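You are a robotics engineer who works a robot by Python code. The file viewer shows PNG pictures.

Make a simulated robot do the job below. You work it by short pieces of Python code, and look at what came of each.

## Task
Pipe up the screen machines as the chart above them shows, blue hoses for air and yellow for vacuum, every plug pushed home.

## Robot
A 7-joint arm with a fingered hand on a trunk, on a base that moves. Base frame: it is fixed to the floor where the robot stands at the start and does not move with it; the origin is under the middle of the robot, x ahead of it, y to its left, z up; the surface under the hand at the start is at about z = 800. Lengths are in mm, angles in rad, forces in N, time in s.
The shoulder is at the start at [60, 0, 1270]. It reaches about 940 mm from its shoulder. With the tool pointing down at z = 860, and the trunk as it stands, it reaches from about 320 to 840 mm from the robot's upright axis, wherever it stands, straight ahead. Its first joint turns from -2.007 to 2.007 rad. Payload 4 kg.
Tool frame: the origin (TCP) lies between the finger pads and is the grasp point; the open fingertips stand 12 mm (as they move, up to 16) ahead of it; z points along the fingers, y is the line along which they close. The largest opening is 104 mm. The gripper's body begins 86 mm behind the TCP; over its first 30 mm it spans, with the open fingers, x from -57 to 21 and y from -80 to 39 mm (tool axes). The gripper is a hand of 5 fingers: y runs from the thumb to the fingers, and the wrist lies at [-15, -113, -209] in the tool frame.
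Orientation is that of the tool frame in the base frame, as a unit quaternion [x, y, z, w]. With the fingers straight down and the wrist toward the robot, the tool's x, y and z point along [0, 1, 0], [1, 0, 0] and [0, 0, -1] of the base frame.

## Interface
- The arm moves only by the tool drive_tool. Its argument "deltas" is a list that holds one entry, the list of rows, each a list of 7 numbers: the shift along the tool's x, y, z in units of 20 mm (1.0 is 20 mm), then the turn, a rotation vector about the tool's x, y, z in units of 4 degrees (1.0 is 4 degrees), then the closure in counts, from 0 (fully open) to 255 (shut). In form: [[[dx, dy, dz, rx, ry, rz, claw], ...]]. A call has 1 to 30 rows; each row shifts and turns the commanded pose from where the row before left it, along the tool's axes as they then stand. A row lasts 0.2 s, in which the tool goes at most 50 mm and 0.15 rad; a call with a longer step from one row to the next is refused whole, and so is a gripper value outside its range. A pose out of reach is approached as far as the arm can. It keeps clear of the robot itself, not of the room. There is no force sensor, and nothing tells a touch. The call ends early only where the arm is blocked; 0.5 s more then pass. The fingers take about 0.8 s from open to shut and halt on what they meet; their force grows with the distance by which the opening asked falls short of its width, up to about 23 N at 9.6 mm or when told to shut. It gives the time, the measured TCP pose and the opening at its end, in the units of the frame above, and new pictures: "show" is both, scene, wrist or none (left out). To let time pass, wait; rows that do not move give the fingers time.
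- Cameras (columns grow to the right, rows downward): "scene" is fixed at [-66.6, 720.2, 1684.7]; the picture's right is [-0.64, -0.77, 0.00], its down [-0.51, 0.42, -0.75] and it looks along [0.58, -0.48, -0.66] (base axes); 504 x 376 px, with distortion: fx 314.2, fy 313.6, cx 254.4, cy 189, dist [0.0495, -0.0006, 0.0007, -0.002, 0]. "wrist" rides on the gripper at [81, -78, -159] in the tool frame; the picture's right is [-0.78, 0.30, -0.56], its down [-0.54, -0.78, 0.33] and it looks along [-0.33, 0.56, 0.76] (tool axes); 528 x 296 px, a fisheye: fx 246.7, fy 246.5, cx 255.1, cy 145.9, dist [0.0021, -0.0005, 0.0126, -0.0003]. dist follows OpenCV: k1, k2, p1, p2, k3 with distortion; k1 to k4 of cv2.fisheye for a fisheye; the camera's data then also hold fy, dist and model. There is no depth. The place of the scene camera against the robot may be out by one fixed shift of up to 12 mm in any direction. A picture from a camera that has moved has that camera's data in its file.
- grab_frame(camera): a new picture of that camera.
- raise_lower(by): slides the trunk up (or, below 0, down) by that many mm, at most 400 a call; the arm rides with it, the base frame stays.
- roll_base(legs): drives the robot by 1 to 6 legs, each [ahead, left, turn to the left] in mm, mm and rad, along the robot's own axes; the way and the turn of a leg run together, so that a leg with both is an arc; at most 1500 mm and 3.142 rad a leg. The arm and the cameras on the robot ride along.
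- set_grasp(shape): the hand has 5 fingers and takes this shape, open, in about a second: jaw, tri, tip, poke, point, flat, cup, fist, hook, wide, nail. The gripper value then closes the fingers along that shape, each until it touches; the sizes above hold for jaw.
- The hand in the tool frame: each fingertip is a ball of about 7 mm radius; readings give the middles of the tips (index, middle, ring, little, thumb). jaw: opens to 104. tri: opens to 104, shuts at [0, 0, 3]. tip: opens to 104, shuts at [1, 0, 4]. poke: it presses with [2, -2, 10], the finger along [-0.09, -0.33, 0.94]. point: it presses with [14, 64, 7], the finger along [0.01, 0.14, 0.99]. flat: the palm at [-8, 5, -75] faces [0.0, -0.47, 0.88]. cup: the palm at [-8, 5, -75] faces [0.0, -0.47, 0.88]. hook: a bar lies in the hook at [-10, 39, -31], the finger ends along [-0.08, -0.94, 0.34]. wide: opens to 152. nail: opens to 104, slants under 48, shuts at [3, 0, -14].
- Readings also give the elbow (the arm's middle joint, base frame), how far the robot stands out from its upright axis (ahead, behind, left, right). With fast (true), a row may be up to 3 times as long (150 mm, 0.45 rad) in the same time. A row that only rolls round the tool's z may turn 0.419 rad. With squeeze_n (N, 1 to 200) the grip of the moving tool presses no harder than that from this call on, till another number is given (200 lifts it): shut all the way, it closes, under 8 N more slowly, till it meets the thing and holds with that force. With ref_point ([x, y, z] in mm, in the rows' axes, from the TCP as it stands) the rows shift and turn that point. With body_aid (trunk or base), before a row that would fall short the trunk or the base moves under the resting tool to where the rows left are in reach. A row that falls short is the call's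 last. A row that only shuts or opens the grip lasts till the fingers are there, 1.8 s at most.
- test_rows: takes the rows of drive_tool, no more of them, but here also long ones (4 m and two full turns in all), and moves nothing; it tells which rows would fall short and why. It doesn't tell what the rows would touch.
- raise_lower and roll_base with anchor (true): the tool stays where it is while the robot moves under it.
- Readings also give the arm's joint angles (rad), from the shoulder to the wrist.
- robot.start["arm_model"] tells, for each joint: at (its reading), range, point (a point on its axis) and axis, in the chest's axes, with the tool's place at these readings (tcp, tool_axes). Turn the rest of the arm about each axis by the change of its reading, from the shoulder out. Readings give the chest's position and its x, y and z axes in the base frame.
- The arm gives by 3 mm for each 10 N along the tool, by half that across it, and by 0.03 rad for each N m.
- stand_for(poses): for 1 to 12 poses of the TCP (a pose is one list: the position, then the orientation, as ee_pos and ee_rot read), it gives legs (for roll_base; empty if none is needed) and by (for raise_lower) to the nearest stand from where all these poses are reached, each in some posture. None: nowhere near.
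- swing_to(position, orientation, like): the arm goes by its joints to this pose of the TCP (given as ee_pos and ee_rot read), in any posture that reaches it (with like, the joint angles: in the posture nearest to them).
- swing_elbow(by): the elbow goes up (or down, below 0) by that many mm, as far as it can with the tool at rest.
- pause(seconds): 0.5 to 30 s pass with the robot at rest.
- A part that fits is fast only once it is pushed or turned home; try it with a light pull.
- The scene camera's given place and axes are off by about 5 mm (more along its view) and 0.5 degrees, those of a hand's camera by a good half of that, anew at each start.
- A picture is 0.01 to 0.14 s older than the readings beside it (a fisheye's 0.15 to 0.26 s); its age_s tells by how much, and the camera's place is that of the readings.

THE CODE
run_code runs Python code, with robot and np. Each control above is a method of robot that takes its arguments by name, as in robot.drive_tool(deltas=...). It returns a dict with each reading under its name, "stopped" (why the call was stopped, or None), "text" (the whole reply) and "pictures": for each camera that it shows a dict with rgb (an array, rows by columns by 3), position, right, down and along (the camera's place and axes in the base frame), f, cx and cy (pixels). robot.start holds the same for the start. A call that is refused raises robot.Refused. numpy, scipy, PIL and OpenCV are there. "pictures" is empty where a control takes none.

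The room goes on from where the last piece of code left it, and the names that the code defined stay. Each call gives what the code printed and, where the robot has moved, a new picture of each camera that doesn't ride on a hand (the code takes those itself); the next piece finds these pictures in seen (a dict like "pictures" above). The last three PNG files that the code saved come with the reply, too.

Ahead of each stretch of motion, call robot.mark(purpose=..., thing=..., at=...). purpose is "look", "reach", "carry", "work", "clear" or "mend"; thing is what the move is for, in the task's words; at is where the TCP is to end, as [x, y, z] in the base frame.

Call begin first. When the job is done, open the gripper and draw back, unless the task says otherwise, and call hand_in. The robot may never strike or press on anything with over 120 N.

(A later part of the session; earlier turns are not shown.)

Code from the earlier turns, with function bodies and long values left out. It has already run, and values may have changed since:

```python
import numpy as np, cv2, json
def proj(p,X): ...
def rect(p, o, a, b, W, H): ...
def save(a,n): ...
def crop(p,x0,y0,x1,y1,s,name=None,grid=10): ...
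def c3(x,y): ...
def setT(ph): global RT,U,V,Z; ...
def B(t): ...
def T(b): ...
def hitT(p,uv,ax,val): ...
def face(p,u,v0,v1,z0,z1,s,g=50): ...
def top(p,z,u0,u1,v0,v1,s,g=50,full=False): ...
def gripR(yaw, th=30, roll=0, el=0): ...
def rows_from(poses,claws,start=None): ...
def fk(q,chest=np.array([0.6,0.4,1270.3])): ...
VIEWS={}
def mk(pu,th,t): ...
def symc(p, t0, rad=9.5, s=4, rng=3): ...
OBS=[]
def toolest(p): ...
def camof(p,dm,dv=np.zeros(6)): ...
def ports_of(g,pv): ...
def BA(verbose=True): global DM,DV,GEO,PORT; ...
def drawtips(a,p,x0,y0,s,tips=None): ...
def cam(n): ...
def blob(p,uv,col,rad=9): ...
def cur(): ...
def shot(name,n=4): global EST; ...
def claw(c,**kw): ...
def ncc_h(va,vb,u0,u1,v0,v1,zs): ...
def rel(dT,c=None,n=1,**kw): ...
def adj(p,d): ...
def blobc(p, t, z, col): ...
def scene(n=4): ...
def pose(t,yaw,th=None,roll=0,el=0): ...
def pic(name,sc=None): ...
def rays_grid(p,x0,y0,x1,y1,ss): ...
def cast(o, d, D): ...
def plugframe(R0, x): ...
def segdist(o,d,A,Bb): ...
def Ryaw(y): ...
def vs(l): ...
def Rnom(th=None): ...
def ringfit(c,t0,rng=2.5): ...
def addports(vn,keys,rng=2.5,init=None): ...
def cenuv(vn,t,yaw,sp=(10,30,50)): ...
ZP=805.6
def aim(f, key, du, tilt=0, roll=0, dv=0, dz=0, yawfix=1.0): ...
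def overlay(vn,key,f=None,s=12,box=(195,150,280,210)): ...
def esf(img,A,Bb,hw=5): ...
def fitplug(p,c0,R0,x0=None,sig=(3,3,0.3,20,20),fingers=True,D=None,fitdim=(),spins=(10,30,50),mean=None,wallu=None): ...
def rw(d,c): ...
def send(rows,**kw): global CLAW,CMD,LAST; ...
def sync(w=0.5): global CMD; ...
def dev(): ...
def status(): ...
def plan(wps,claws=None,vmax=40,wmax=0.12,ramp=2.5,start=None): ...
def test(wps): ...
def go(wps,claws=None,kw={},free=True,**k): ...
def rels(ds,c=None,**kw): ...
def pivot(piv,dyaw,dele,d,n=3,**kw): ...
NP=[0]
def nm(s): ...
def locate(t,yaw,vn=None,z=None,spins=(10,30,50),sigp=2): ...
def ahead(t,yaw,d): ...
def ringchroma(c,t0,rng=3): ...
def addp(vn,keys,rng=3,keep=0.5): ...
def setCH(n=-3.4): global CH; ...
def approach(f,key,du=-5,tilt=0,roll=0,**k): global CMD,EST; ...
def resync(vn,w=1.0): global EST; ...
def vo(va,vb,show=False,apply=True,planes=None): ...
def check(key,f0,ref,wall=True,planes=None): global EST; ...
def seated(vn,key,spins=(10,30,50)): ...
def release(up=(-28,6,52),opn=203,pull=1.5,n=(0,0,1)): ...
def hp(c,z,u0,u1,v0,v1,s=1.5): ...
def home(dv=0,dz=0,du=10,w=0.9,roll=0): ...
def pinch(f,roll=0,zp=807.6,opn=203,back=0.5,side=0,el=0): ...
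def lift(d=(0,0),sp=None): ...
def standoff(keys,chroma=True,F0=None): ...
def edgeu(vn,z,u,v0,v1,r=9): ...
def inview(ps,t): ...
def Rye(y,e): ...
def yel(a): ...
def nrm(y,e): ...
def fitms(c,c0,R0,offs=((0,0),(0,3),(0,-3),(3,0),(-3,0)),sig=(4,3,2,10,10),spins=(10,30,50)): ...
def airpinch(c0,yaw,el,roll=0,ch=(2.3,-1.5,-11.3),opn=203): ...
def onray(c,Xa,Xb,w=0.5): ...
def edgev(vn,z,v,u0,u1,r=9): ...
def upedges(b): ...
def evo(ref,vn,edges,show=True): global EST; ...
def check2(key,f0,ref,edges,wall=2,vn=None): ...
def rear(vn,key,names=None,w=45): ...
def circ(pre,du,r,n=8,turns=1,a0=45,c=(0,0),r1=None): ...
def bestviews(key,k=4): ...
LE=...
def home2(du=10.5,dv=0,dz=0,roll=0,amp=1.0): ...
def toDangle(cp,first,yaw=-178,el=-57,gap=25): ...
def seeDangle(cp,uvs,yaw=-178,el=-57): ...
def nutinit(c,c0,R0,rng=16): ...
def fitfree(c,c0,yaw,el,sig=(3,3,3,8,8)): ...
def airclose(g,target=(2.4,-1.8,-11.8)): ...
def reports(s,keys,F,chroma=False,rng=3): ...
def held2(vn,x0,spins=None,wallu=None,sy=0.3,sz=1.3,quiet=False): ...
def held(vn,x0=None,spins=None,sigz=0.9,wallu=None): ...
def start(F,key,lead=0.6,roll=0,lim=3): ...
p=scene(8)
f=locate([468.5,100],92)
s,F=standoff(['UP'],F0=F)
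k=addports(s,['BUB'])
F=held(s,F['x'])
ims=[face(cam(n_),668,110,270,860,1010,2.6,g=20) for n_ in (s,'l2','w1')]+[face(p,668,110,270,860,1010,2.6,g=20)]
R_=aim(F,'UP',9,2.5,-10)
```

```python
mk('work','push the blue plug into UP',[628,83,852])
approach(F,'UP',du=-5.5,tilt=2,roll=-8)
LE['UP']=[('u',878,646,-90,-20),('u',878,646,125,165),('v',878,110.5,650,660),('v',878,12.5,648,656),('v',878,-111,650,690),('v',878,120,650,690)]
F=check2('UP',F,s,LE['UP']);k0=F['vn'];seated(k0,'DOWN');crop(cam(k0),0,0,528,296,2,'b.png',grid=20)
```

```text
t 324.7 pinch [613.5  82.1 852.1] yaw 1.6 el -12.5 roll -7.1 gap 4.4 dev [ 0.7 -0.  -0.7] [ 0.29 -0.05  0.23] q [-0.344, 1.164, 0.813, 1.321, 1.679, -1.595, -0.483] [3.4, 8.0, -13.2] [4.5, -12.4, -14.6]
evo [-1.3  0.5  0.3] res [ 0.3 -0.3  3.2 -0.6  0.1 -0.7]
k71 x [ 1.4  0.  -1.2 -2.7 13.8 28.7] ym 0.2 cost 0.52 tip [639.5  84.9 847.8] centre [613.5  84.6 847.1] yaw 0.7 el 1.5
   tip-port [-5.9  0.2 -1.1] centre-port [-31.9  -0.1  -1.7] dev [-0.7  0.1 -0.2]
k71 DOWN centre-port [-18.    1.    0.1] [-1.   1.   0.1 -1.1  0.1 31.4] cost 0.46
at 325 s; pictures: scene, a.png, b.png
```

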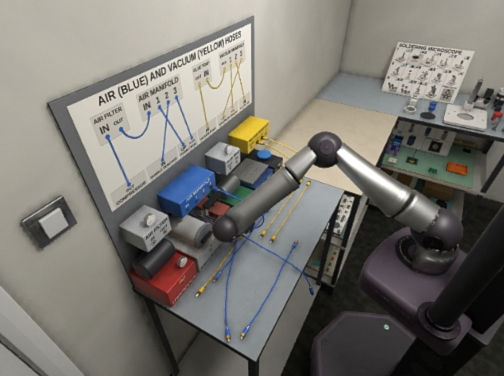

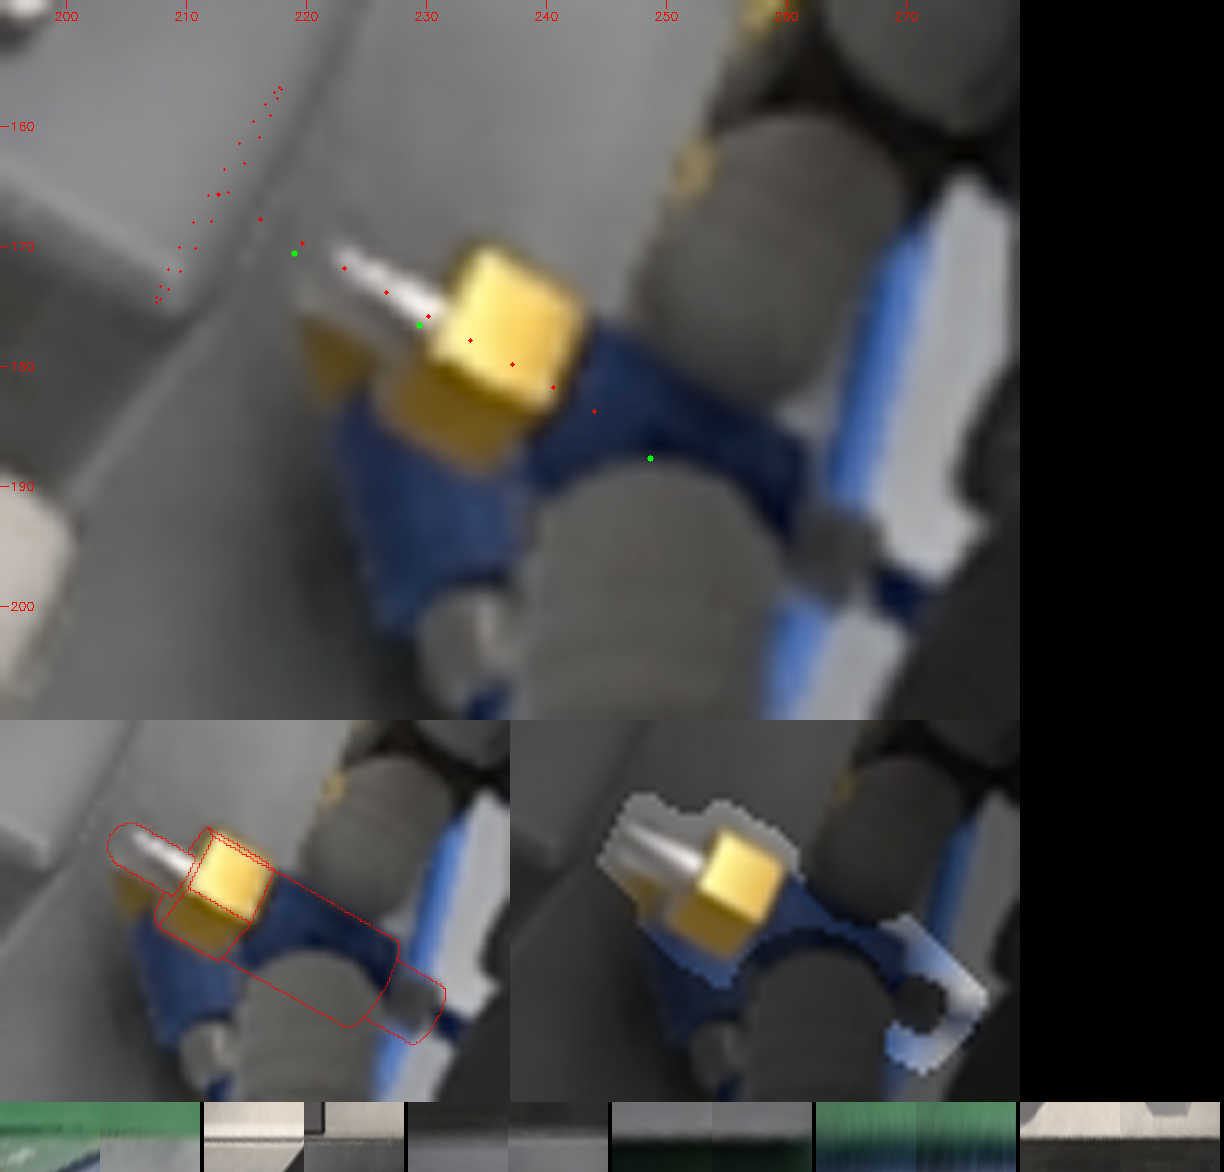

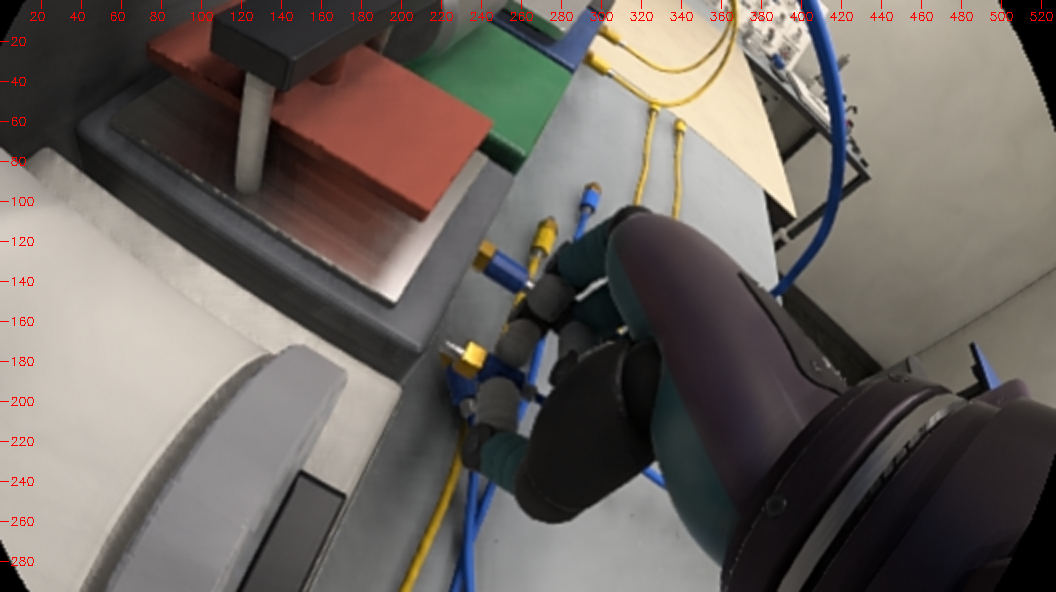

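```python
LE['UP']=[e for e in LE['UP'] if e[2]!=110.5]
start(F,'UP',roll=-8)
F=check2('UP',F,k0,LE['UP']);k1=F['vn'];rear(k1,'UP',[k0,k1])
```

```text
corr -0.1 1.3
t 326.6 pinch [622.7  82.9 854.7] yaw 1.6 el -12.5 roll -7.2 gap 4.1 dev [-1.7  0.3  0.9] [ 0.09 -0.02  0.15] q [-0.356, 1.178, 0.808, 1.272, 1.676, -1.6, -0.515] [3.4, 8.0, -13.2] [2.5, -11.7, -15.0]
evo [-0.2 -1.4 -0.8] res [-0.4  0.4  0.2  0.3 -0.4]
k72 x [ 0.2 -0.2  0.1 -0.6 15.7 18.3] ym -0.2 cost 0.50 tip [648.   86.2 851.9] centre [622.1  84.8 850.5] yaw 3.1 el 3.1
   tip-port [2.6 1.5 3. ] centre-port [-23.3   0.1   1.6] dev [-2.6 -0.1  0.5]
at 327 s; pictures: scene, a.png, b.png
```

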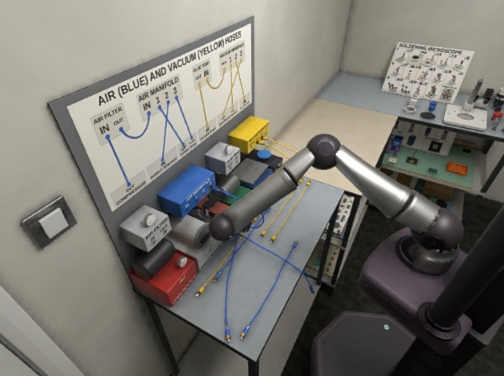

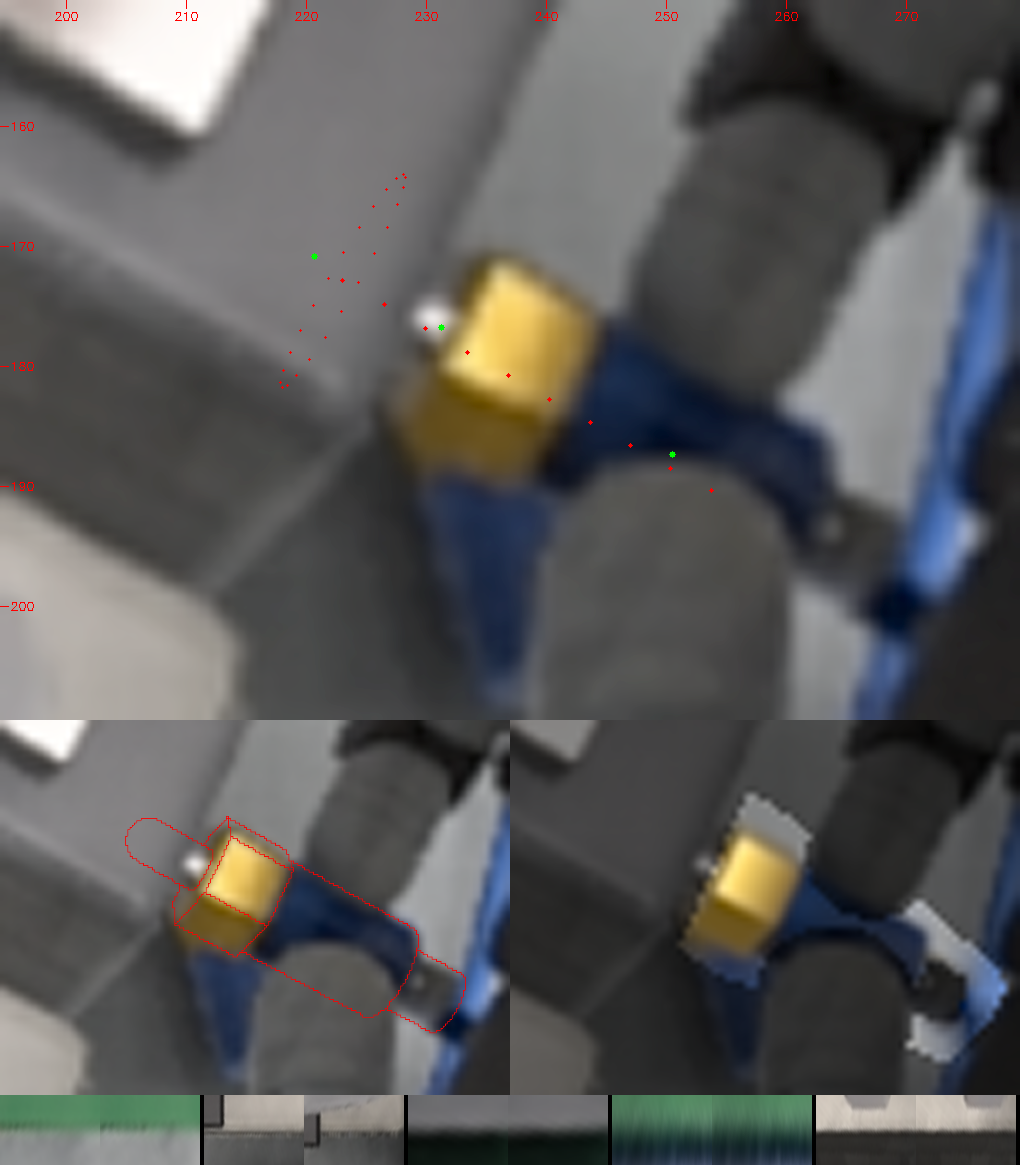

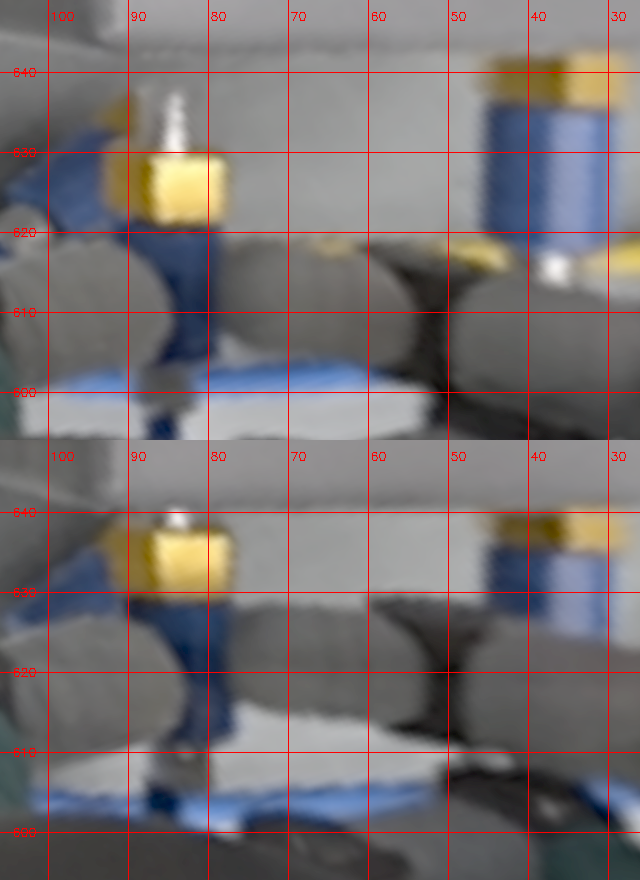

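```python
home2(10.3,0.4,-0.3,roll=-8)
F=check2('UP',F,k0,LE['UP']);k2=F['vn'];rear(k2,'UP',[k1,k2])
```

```text
t 328.9 pinch [630.2  83.5 854.2] yaw 1.4 el -12.6 roll -7.4 gap 4.4 dev [-4.5 -0.7  0.9] [-0.11  0.12  0.01] q [-0.367, 1.194, 0.801, 1.232, 1.672, -1.602, -0.539] [3.4, 8.0, -13.2] [1.5, -11.9, -15.2]
evo [ 0.2 -1.  -0.7] res [ 0.1 -0.1  0.1  0.3 -0.3]
k73 x [-1.6  0.1  0.7 -0.7 16.8 23.8] ym -0.0 cost 0.48 tip [653.9  87.6 852.6] centre [628.   86.2 850.7] yaw 2.9 el 4.1
   tip-port [8.4 2.8 3.8] centre-port [-17.5   1.5   1.9] dev [-5.5 -0.6  0.3]
at 329 s; pictures: scene, a.png, b.png
```

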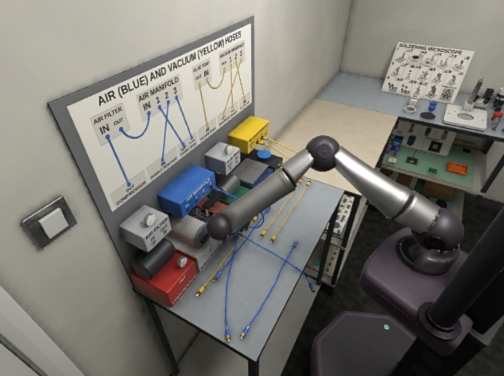

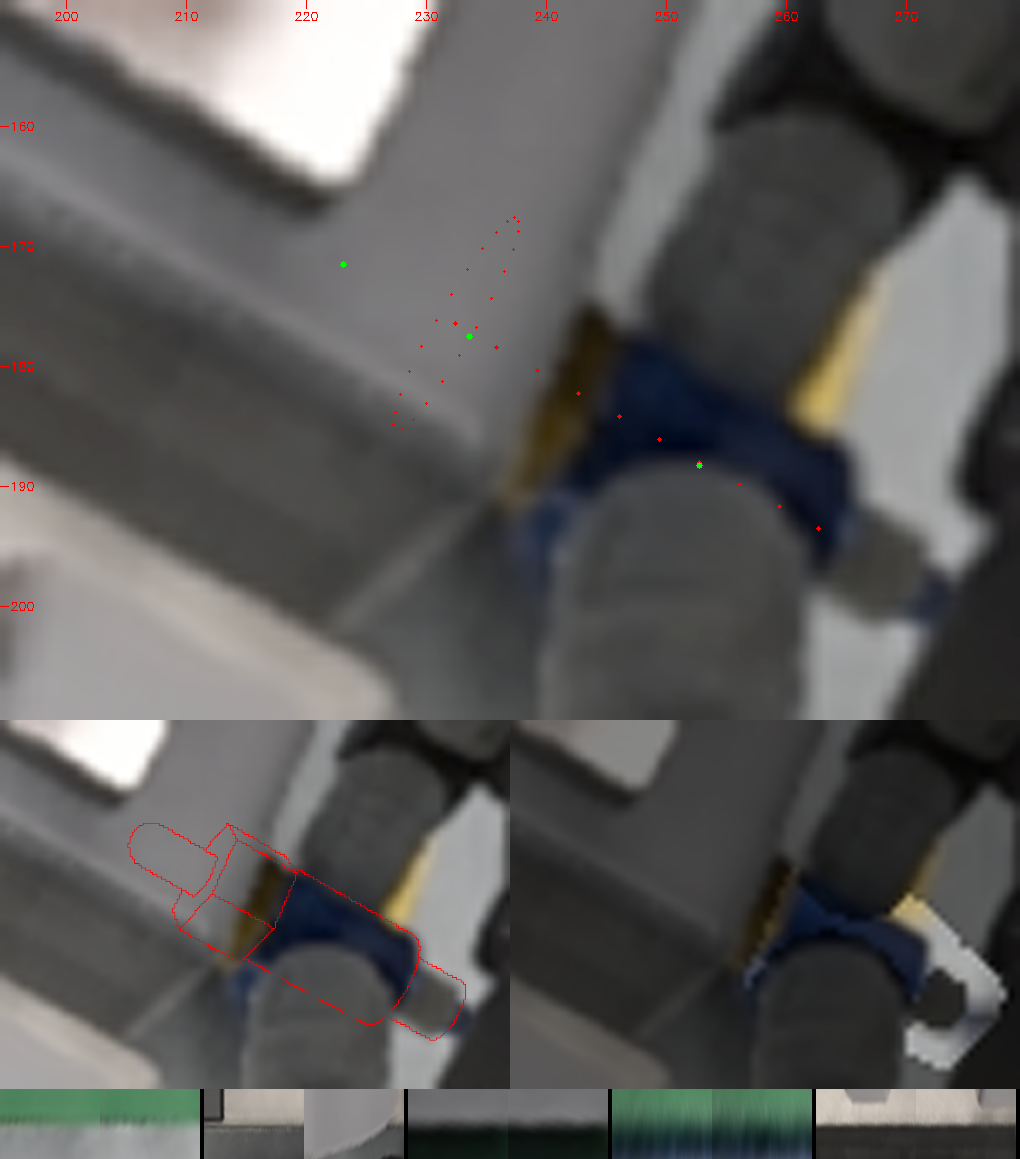

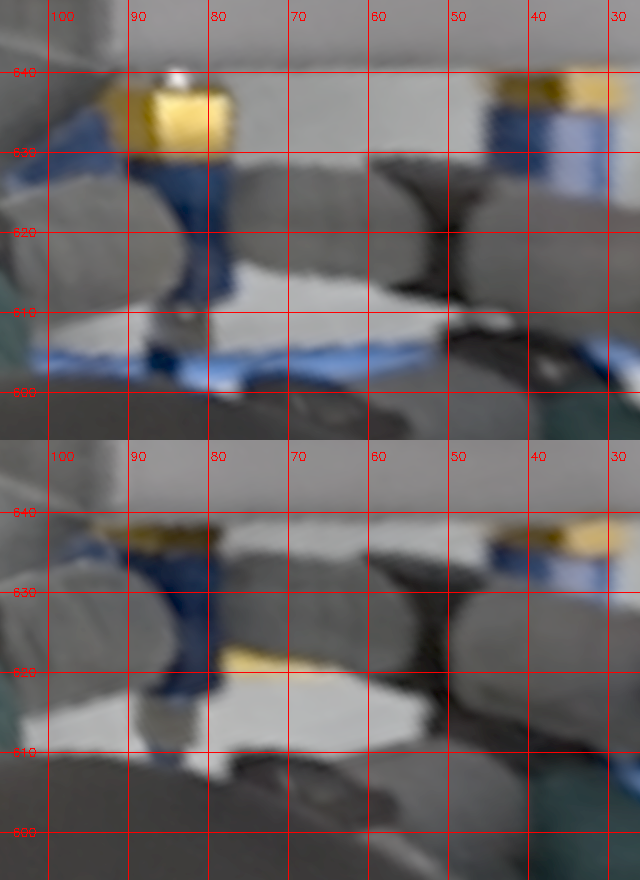

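```python
mk('clear','blue plug in UP',[602,100,902])
release(up=(-28,16,46),n=(0,0.14,0.99),opn=206)
vn=nm('r');shot(vn);evo(k0,vn,LE['UP']);g=seated(vn,'UP');g2=seated(vn,'DOWN');save(vs([g['img'],g2['img']]),'a.png')
p=scene(8);save(top(p,805,300,680,-100,420,2.2),'c.png')
W=[pose([545,170,925],20,el=-6),pose([475,300,900],85),pose([459,372,829],135)]
W2=[pose([459,372,807],135),pose([480,330,930],130),pose([500,280,1060],120,el=12),pose([500,240,1180],100,el=25),pose([450,215,1200],50,el=25),pose([394,186,1175],2,el=25),pose([398,186,1075],0,el=20),pose([478,186,958],0,el=8),pose([576,186,855],0,el=-4),pose([632,186,852],0,el=-11)]
print(test(W));print(test(W+W2))
```

```text
t 330.2 pinch [628.   84.4 853.1] yaw 1.6 el -12.6 roll -7.0 gap 4.5 dev [ 0.3  0.4 -0.3] [0.22 0.08 0.16] q [-0.36, 1.185, 0.805, 1.253, 1.674, -1.599, -0.527] [3.4, 8.0, -13.2] [4.5, -12.2, -14.5]
t 332.0 pinch [599.7  99.2 899.3] yaw 1.6 el -12.6 roll -7.0 gap 20.7 dev [-0.5 -0.9 -0.1] [0.22 0.08 0.16] q [-0.356, 1.079, 0.855, 1.347, 1.737, -1.663, -0.497] [3.3, 17.9, -13.7] [2.9, -17.7, -14.8]
evo [ 1.9 -0.4 -1.5] res [ 0.4 -0.3  0.5  0.2 -0.5]
r74 UP centre-port [-17.9   1.4   0. ] [-0.9  1.4  0.  -0.1 -0.2 19.8] cost 0.42
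r74 DOWN centre-port [-18.1   1.4   0.2] [-1.1  1.4  0.2 -1.7 -0.1 31.1] cost 0.43
ok
would fall short: row 11, 12, 13 (row 11: joint 2, 3 at its end (1 is at the shoulder); short by 135.0 mm and 0.192 rad; another posture of the arm reaches the last pose; with body_aid the robot looks for a place from which the rows are in reach)
at 332 s; pictures: scene, a.png, c.png
```

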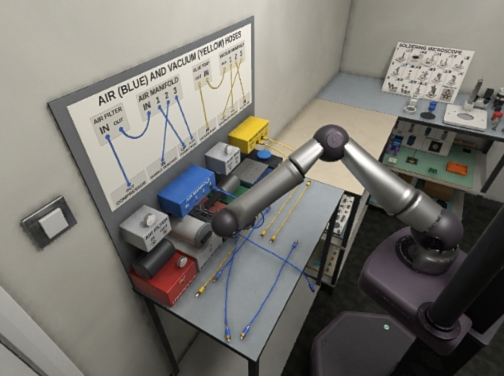

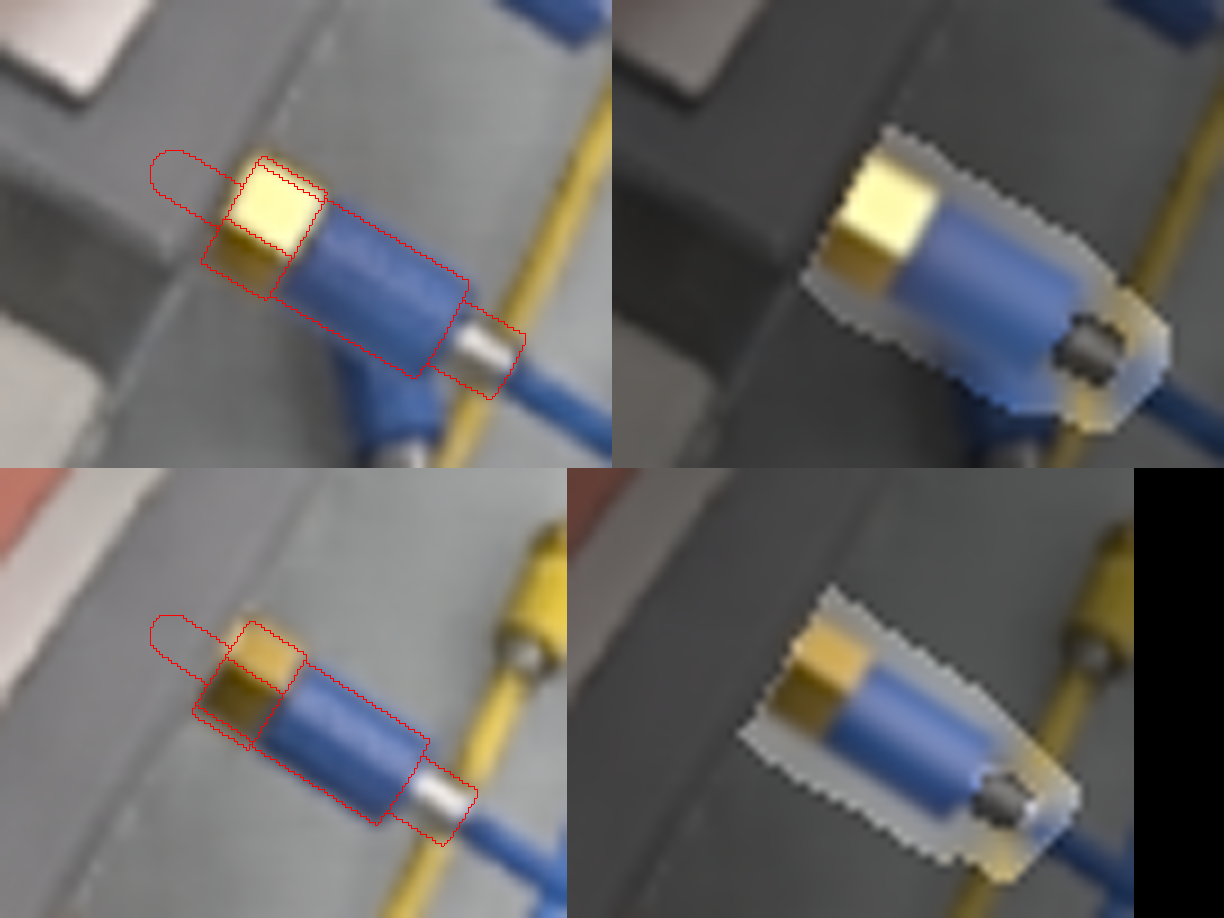

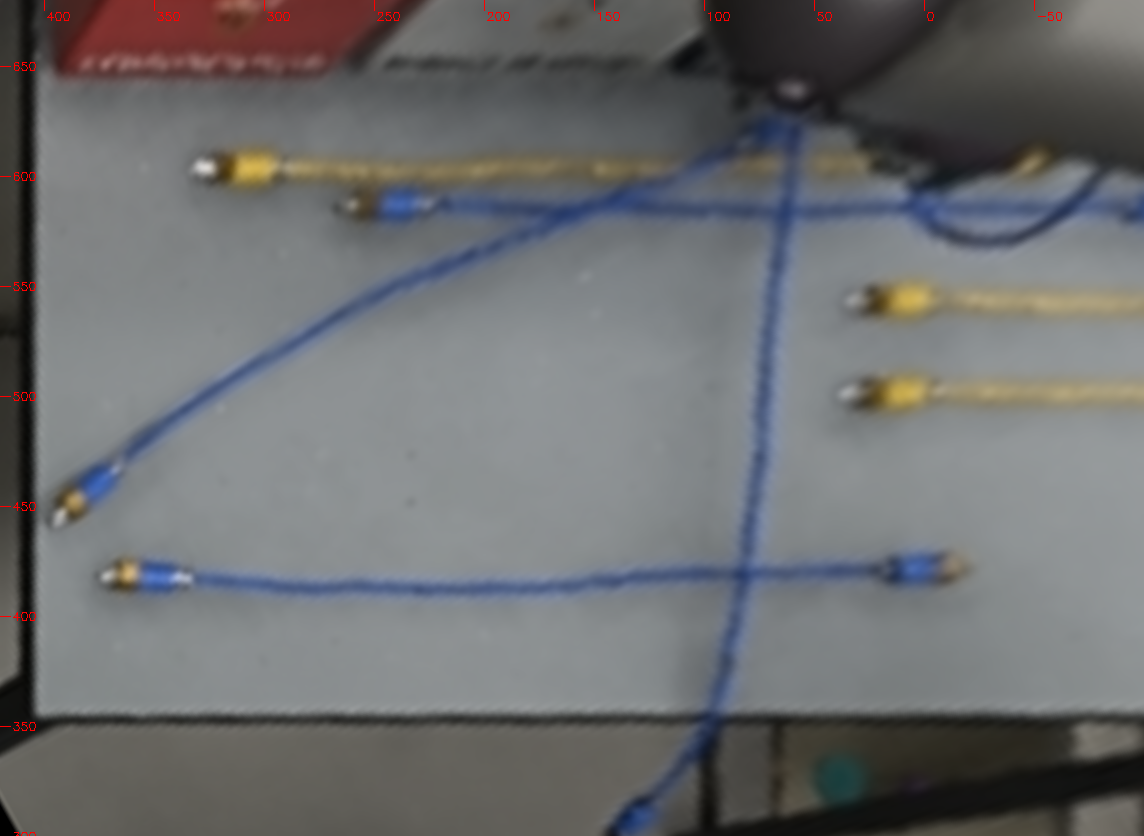

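```python
def tst(W):
    t=test(W);return t if t=='ok' else t[:150]
pre=W+[pose([459,372,807],135),pose([480,330,930],130),pose([500,280,1060],122,el=12),pose([500,240,1180],105,el=25)]
for yw,e1,e2 in [(45,25,15),(45,15,8),(30,15,8),(20,10,5),(0,10,5),(60,25,15)]:
    a=np.radians(yw);off=80+(25-e1)*1.2;h=np.array([322+off*np.cos(a),190+off*np.sin(a)])
    W2=[pose([450,240,1195],(105+yw)/2,el=(25+e1)/2),pose([*h,1178],yw,el=e1),pose([h[0]+5,h[1]-5,1075],yw*0.85,el=e2),pose([478,200,958],yw*0.4,el=e2/3),pose([540,188,887],0),pose([576,186,855],0,el=-4),pose([632,186,852],0,el=-11)]
    print(yw,e1,tst(pre+W2))
def dang(v):
    return [pose([602,v+5,902],0,el=-11),pose([510,v+5,905],-25,el=-8),pose([430,v+10,895],-75,el=-8),pose([368,v+8,862],-125,el=-15),pose([317,v+2,824],-160,el=-38),pose([294,v,765],-178,el=-57),pose([316,v,751],-178,el=-57)]
def up(v,pv,roll):
    return [pose([320,v,785],-178,el=-42),pose([346,v-2,860],-168,el=-10),pose([400,v-19+(pv-v)*.1,940],-130),pose([460,v-25+(pv-v)*.3,990],-90),pose([525,v+(pv-v)*.6-15,1020],-45,roll=roll*.4),pose([590,pv-6,1020],-10,roll=roll*.9),pose([630,pv-3,1017],-1,el=-3,roll=roll),pose([692,pv-3,1017],-4,el=-8,roll=roll)]
print('BUB dangle',tst([pose([576,186,900],0,el=-4),pose([632,186,852],0,el=-11)]+dang(192)+up(192,115,-20)))
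print('UP dangle',tst(dang(95)+up(95,153,-20)))
print('COMP',tst([pose([500,250,900],0),pose([576,327,855],0,el=-4),pose([632,327,852],0,el=-11)]),tst([pose([500,250,900],0,roll=10),pose([576,327,855],0,el=-4,roll=20),pose([632,327,852],0,el=-11,roll=20)]+dang(333)+up(333,343,0)))
for k_,r_ in [('MIN',-20),('FOUT',0),('FOUT',25),('FIN',-20),('FIN',-10),('FIN',0)]:
    v=T(PORT[k_])[1];print(k_,r_,tst([pose([520,v-50,1000],0,roll=r_),pose([630,v-3,1017],0,el=-3,roll=r_),pose([694,v-3,1017],-3,el=-8,roll=r_)]))
```

```text
45 25 would fall short: row 11, 12, 13, 14 (row 11: joint 2, 3 at its end (1 is at the shoulder); short by 81.0 mm and 0.192 rad; another posture of the arm
45 15 ok
30 15 ok
20 10 ok
0 10 ok
60 25 would fall short: row 11, 12, 13, 14 (row 11: joint 2, 3 at its end (1 is at the shoulder); short by 69.0 mm and 0.192 rad; another posture of the arm
BUB dangle would fall short: row 8, 9, 10 (row 8: the arm would meet the robot's body; short by 24.0 mm and 0.192 rad; another posture of the arm reaches the las
UP dangle would fall short: row 6 (row 6: the arm would meet the robot's body; short by 5.0 mm and 0.035 rad; another posture of the arm reaches the last pose; 
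COMP ok would fall short: row 9, 10, 14, 15, 16, 17, 18 (row 9: the arm would meet the robot's body; short by 10.0 mm and 0.07 rad; no clear posture reaches t
MIN -20 ok
FOUT 0 would fall short: row 3 (row 3: joint 4 at its end (1 is at the shoulder); short by 32.0 mm and 0.052 rad; no clear posture reaches the last pose from
FOUT 25 ok
FIN -20 would fall short: row 2, 3 (row 2: joint 6 at its end (1 is at the shoulder); short by 27.0 mm and 0.017 rad; no clear posture reaches the last pose f
FIN -10 would fall short: row 2, 3 (row 2: joint 4, 6 at its end (1 is at the shoulder); short by 11.0 mm and 0.0 rad; no clear posture reaches the last pose 
FIN 0 would fall short: row 3 (row 3: joint 4 at its end (1 is at the shoulder); short by 58.0 mm and 0.105 rad; no clear posture reaches the last pose from
at 332 s; pictures: scene
```

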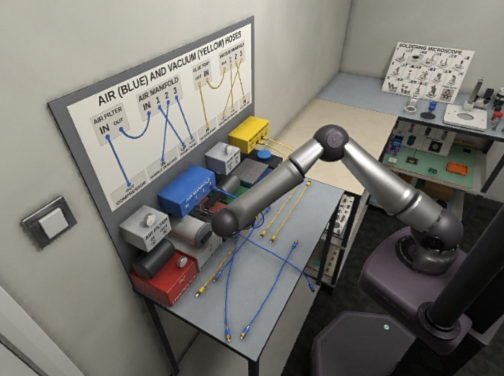

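```python
mk('reach','blue hose for the bubble remover',[456,378,808])
go([pose([545,170,925],20,el=-6),pose([475,300,900],85),pose([457,376,829],136)],[203]*3,vmax=38,wmax=0.14)
f=locate([457,377],136);save(f['img'],'a.png');crop(cam(f'h{NP[0]}'),0,0,528,296,2,'b.png',grid=20)
```

```text
t 336.6 pinch [457.7 377.8 828. ] yaw 136.1 el -0.0 roll 0.0 gap 20.6 dev [ 0.7  1.8 -1. ] [-0.01  0.01  0.11] q [-0.288, 1.166, 0.942, 1.688, 1.738, -0.218, -2.251] [3.3, 17.9, -13.7] [2.9, -17.7, -14.8]
h75 plug [458.1 377.7 805.6] yaw 134.3 [ -0.3  -1.3   0.   -1.7  -0.2 -23.9] cost 0.75
at 337 s; pictures: scene, a.png, b.png
```

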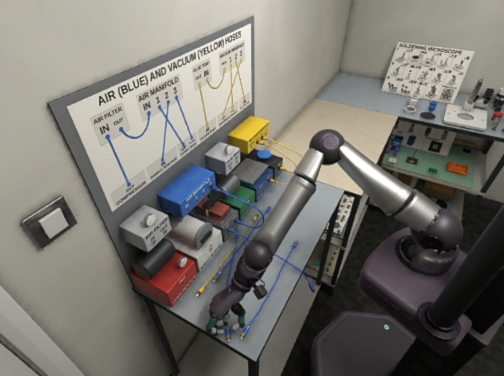

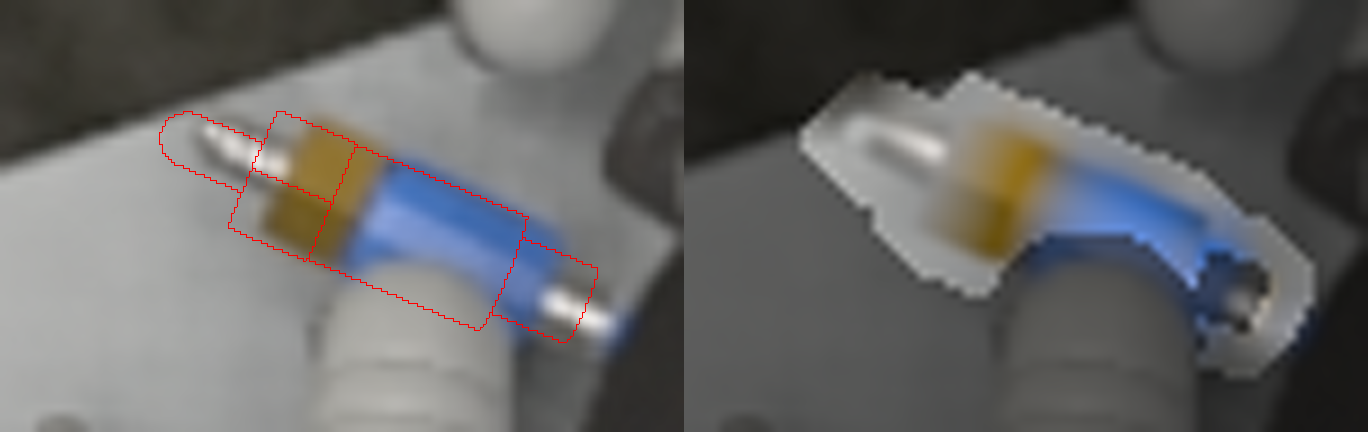

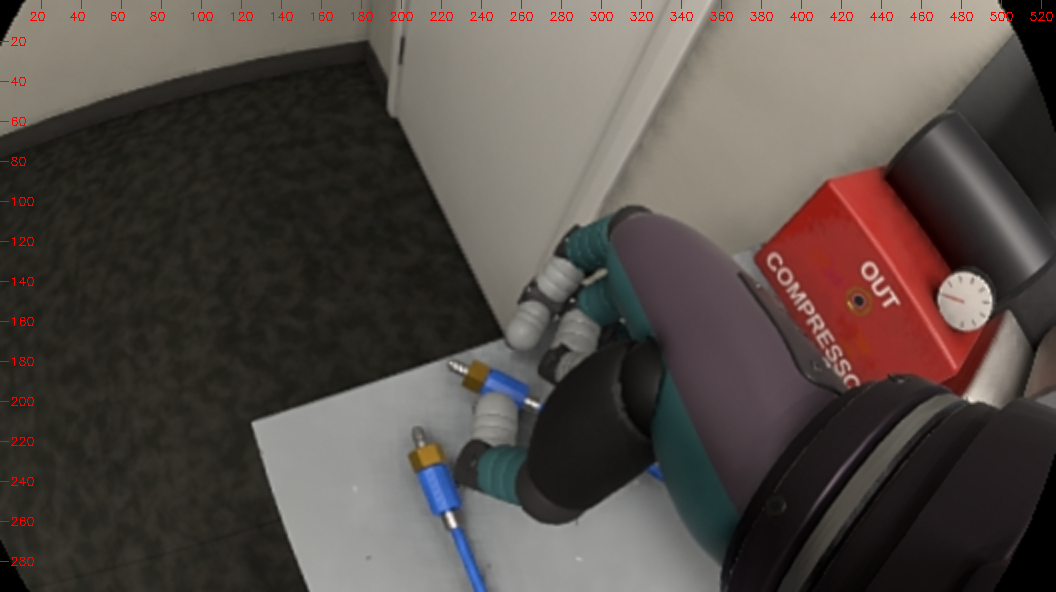

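```python
def locate2(t,yaw,vn=None,nut=True):
    vn=vn or nm('h');c=shot(vn) if vn not in VIEWS else cam(vn)
    if nut:
        X0,b=nutinit(c,B([*t,ZP]),Ryaw(yaw),rng=12);t=hitT(c,proj(c,X0),2,ZP)[:2];f=locate(t,yaw,vn)
    else:
        f=min([locate(ahead(t,yaw,d),yaw,vn) for d in (-3,0,3)],key=lambda f:f['cost'])
    f['vn']=vn;save(f['img'],'a.png');return f
f=locate2([457,377],134.5,'h75');save(f['img'],'b.png')
assert f['cost']<0.4
pinch(f,opn=208,back=1.0,side=-0.7,roll=2)
F=lift((2,-2))
```

```text
h75 plug [460.4 375.8 805.6] yaw 132.7 [-0.4  0.7  0.  -1.8  2.1 26.8] cost 0.26
t 338.0 pinch [462.1 373.7 807.9] yaw 132.6 el 0.2 roll 1.9 gap 20.0 dev [ 0.5 -1.8  0.3] [ 0.19  0.08 -0.03] q [-0.365, 1.14, 0.824, 1.669, 1.696, -0.161, -2.101] [3.0, 15.9, -13.5] [3.0, -17.3, -14.7]
t 339.5 pinch [460.8 375.6 807.3] yaw 132.8 el 0.1 roll 2.1 gap 8.1 dev [-0.8  0.1 -0.3] [0.01 0.17 0.14] q [-0.363, 1.14, 0.826, 1.67, 1.698, -0.161, -2.103] [3.7, 9.9, -14.6] [3.7, -12.2, -15.3]
t 340.7 pinch [463.6 371.9 829. ] yaw 132.8 el 0.1 roll 2.1 gap 7.8 dev [ 0.  -1.7 -0.6] [0.01 0.17 0.14] q [-0.304, 1.141, 0.918, 1.679, 1.772, -0.237, -2.206] [2.4, 9.8, -14.5] [3.7, -12.2, -15.3]
c76 x [ 0.5 -0.8  0.  -1.4  0.6 29.4] ym -0.8 cost 0.35 tip [443.7 391.3 826.2] centre [460.9 371.8 825.9] yaw 131.4 el 0.7
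at 341 s; pictures: scene, b.png, a.png
```

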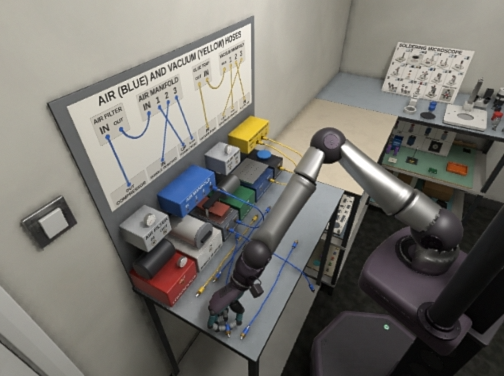

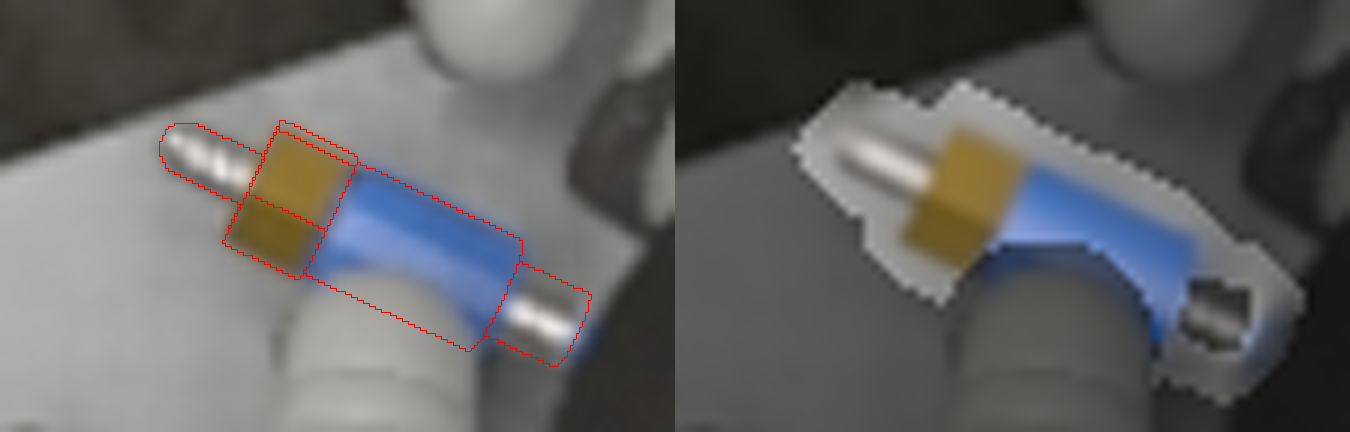

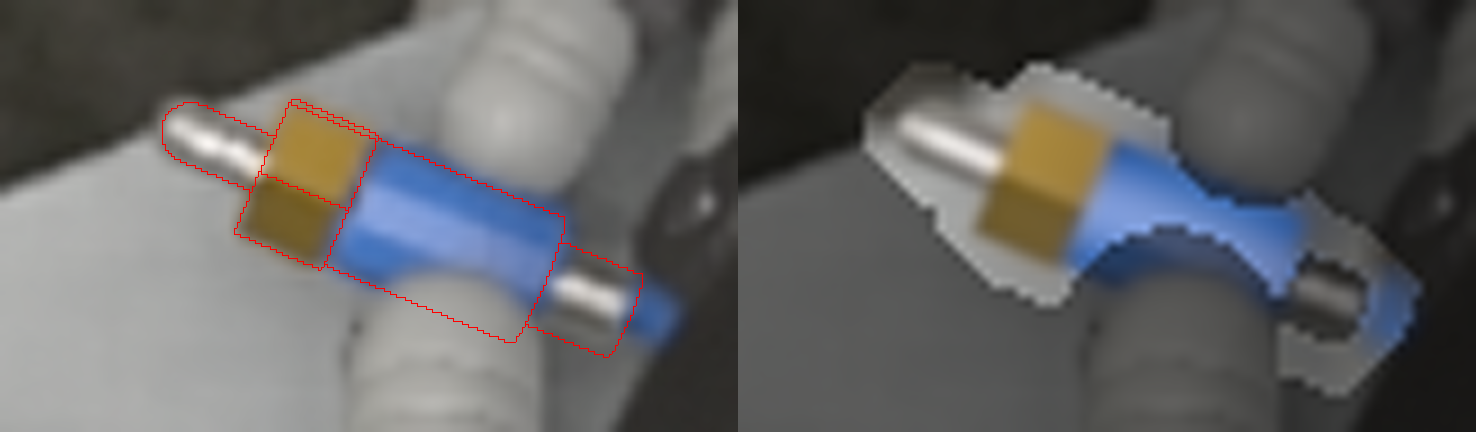

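```python
sync(1.0)
mk('carry','blue hose plug to the bubble remover IN port',[576,186,855])
Wa=[pose([478,335,930],130),pose([495,288,1060],122,el=12),pose([495,248,1182],103,el=22),pose([448,240,1195],66,el=20),pose([397,236,1176],30,el=15)]
Wb=[pose([402,231,1075],25,el=8),pose([478,202,958],12,el=3),pose([540,188,887],1),pose([576,186,855],0,el=-5)]
print(tst(Wa+Wb+[pose([632,186,852],0,el=-11)]))
go(Wa,kw=dict(squeeze_n=20),vmax=30,wmax=0.11,ramp=5.5)
p=scene(2);save(crop(p,160,120,400,370,4,grid=20),'c.png')
```

```text
ok
t 347.5 pinch [ 394.1  237.4 1177.4] yaw 29.7 el 14.9 roll 0.1 gap 6.0 dev [-2.9  1.4  1.4] [ 0.04  0.12 -0.29] q [0.874, 0.0, 2.288, 1.854, 2.222, -1.285, -0.541] [3.8, 9.1, -13.7] [4.1, -11.6, -14.8]
at 348 s; pictures: scene, c.png
```

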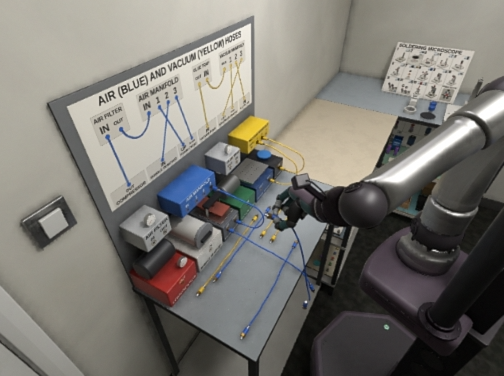

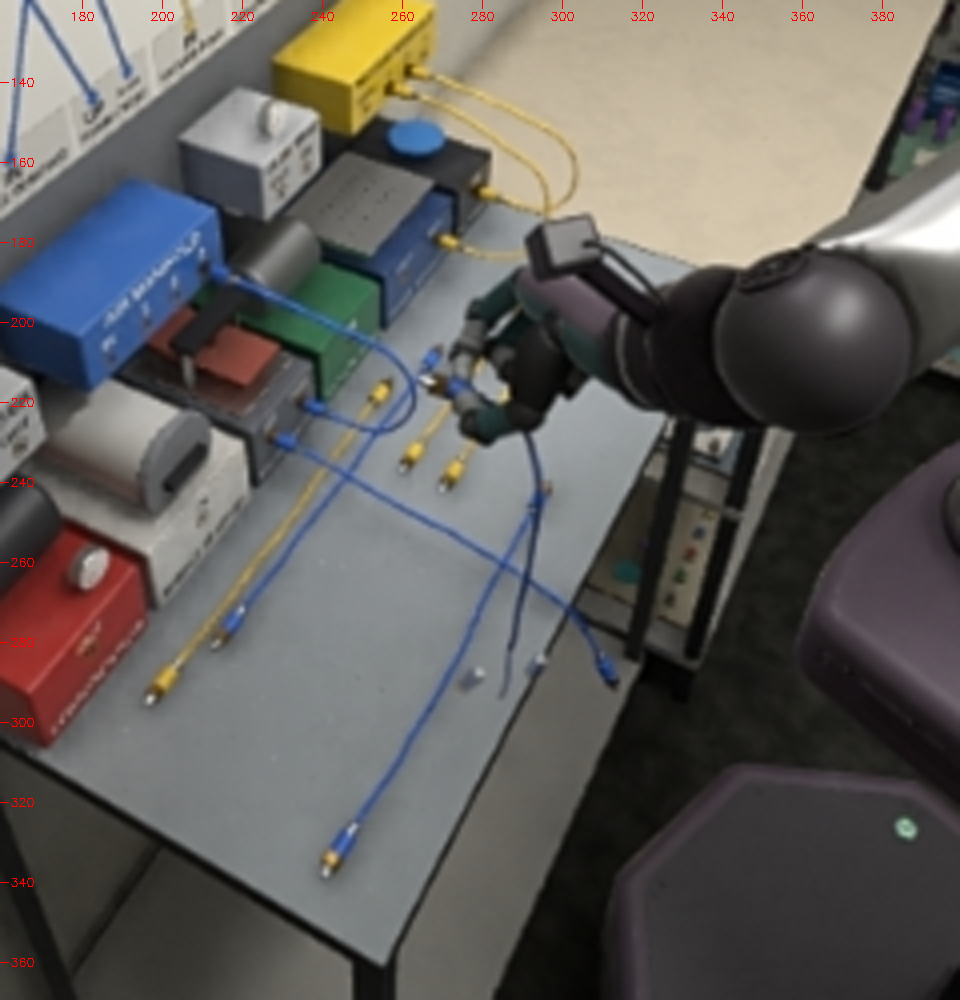

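```python
ims=[]
for i in range(4):
    p=scene(1);ims.append(crop(p,265,220,325,320,5,grid=10))
save(np.hstack(ims),'c.png');save(top(p,805,300,680,-100,420,2.2),'a.png');print(proj(p,B([322,190,850])))
```

```text
[300.80732741 291.50389457]
at 352 s; pictures: c.png, a.png
```

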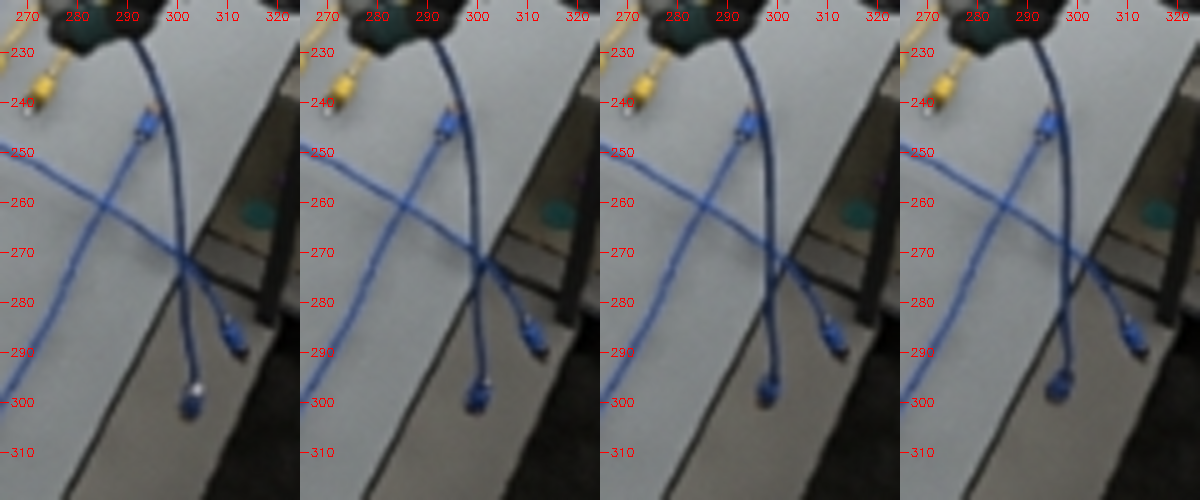

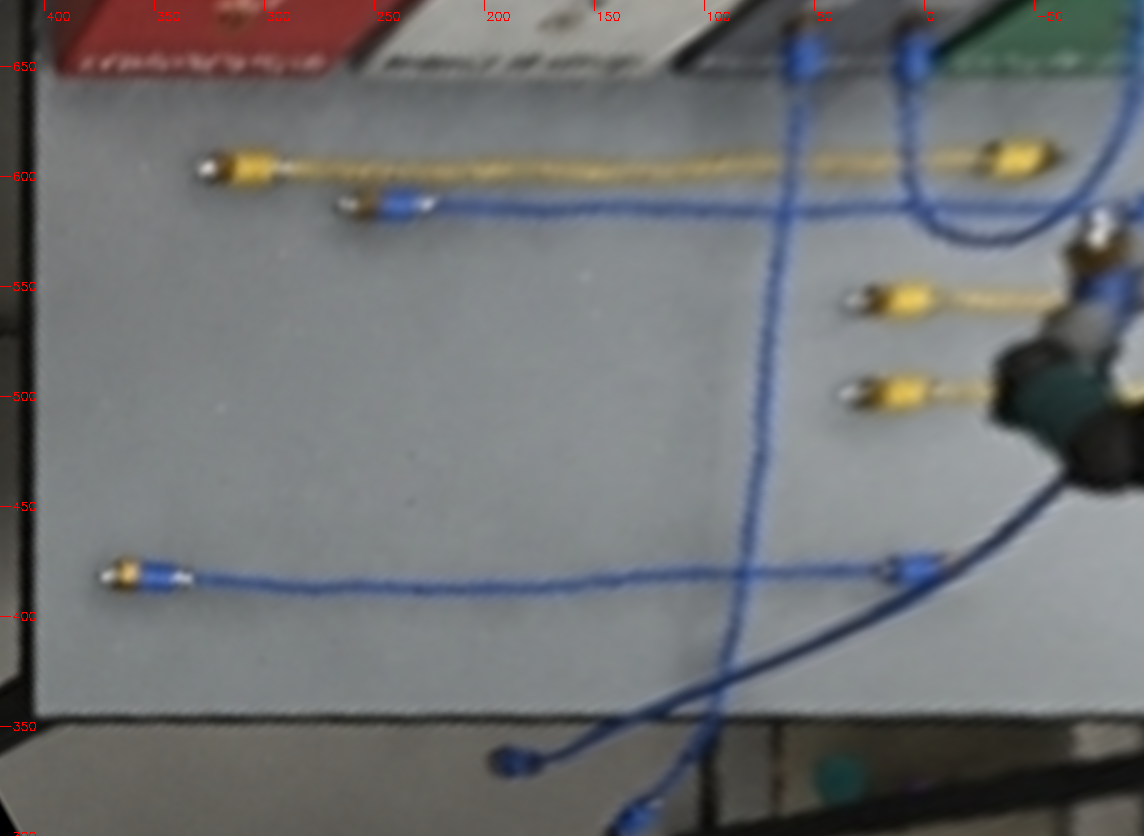

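```python
Wb=[pose([396,233,1075],25,el=8),pose([476,202,958],12,el=3),pose([540,188,887],1),pose([576,186,855],0,el=-5)]
go(Wb,vmax=30,ramp=3.5)
s,F=standoff(['BUB'],chroma=False,F0=F)
```

```text
t 359.2 pinch [576.3 185.2 854.6] yaw -0.1 el -4.6 roll -0.1 gap 6.3 dev [ 0.3 -0.8 -0.4] [-0.14 -0.4  -0.13] q [-0.538, 1.121, 0.775, 1.344, 1.801, -1.534, -0.206] [3.8, 9.1, -13.7] [4.1, -11.6, -14.8]
s77 BUB 0.37 [0.  1.7]
[ 0.4 -0.7  0.4] [('BUB', [0.0, 0.3])] [ 645.5  848.8  706.  1013.2]
s77 x [ 1.7 -0.7  0.3 -1.4  6.2 29. ] ym -0.8 cost 0.47 tip [605.  186.3 852.5] centre [579.  187.  851.8] yaw -1.5 el 1.6
at 359 s; pictures: scene, b.png, a.png
```

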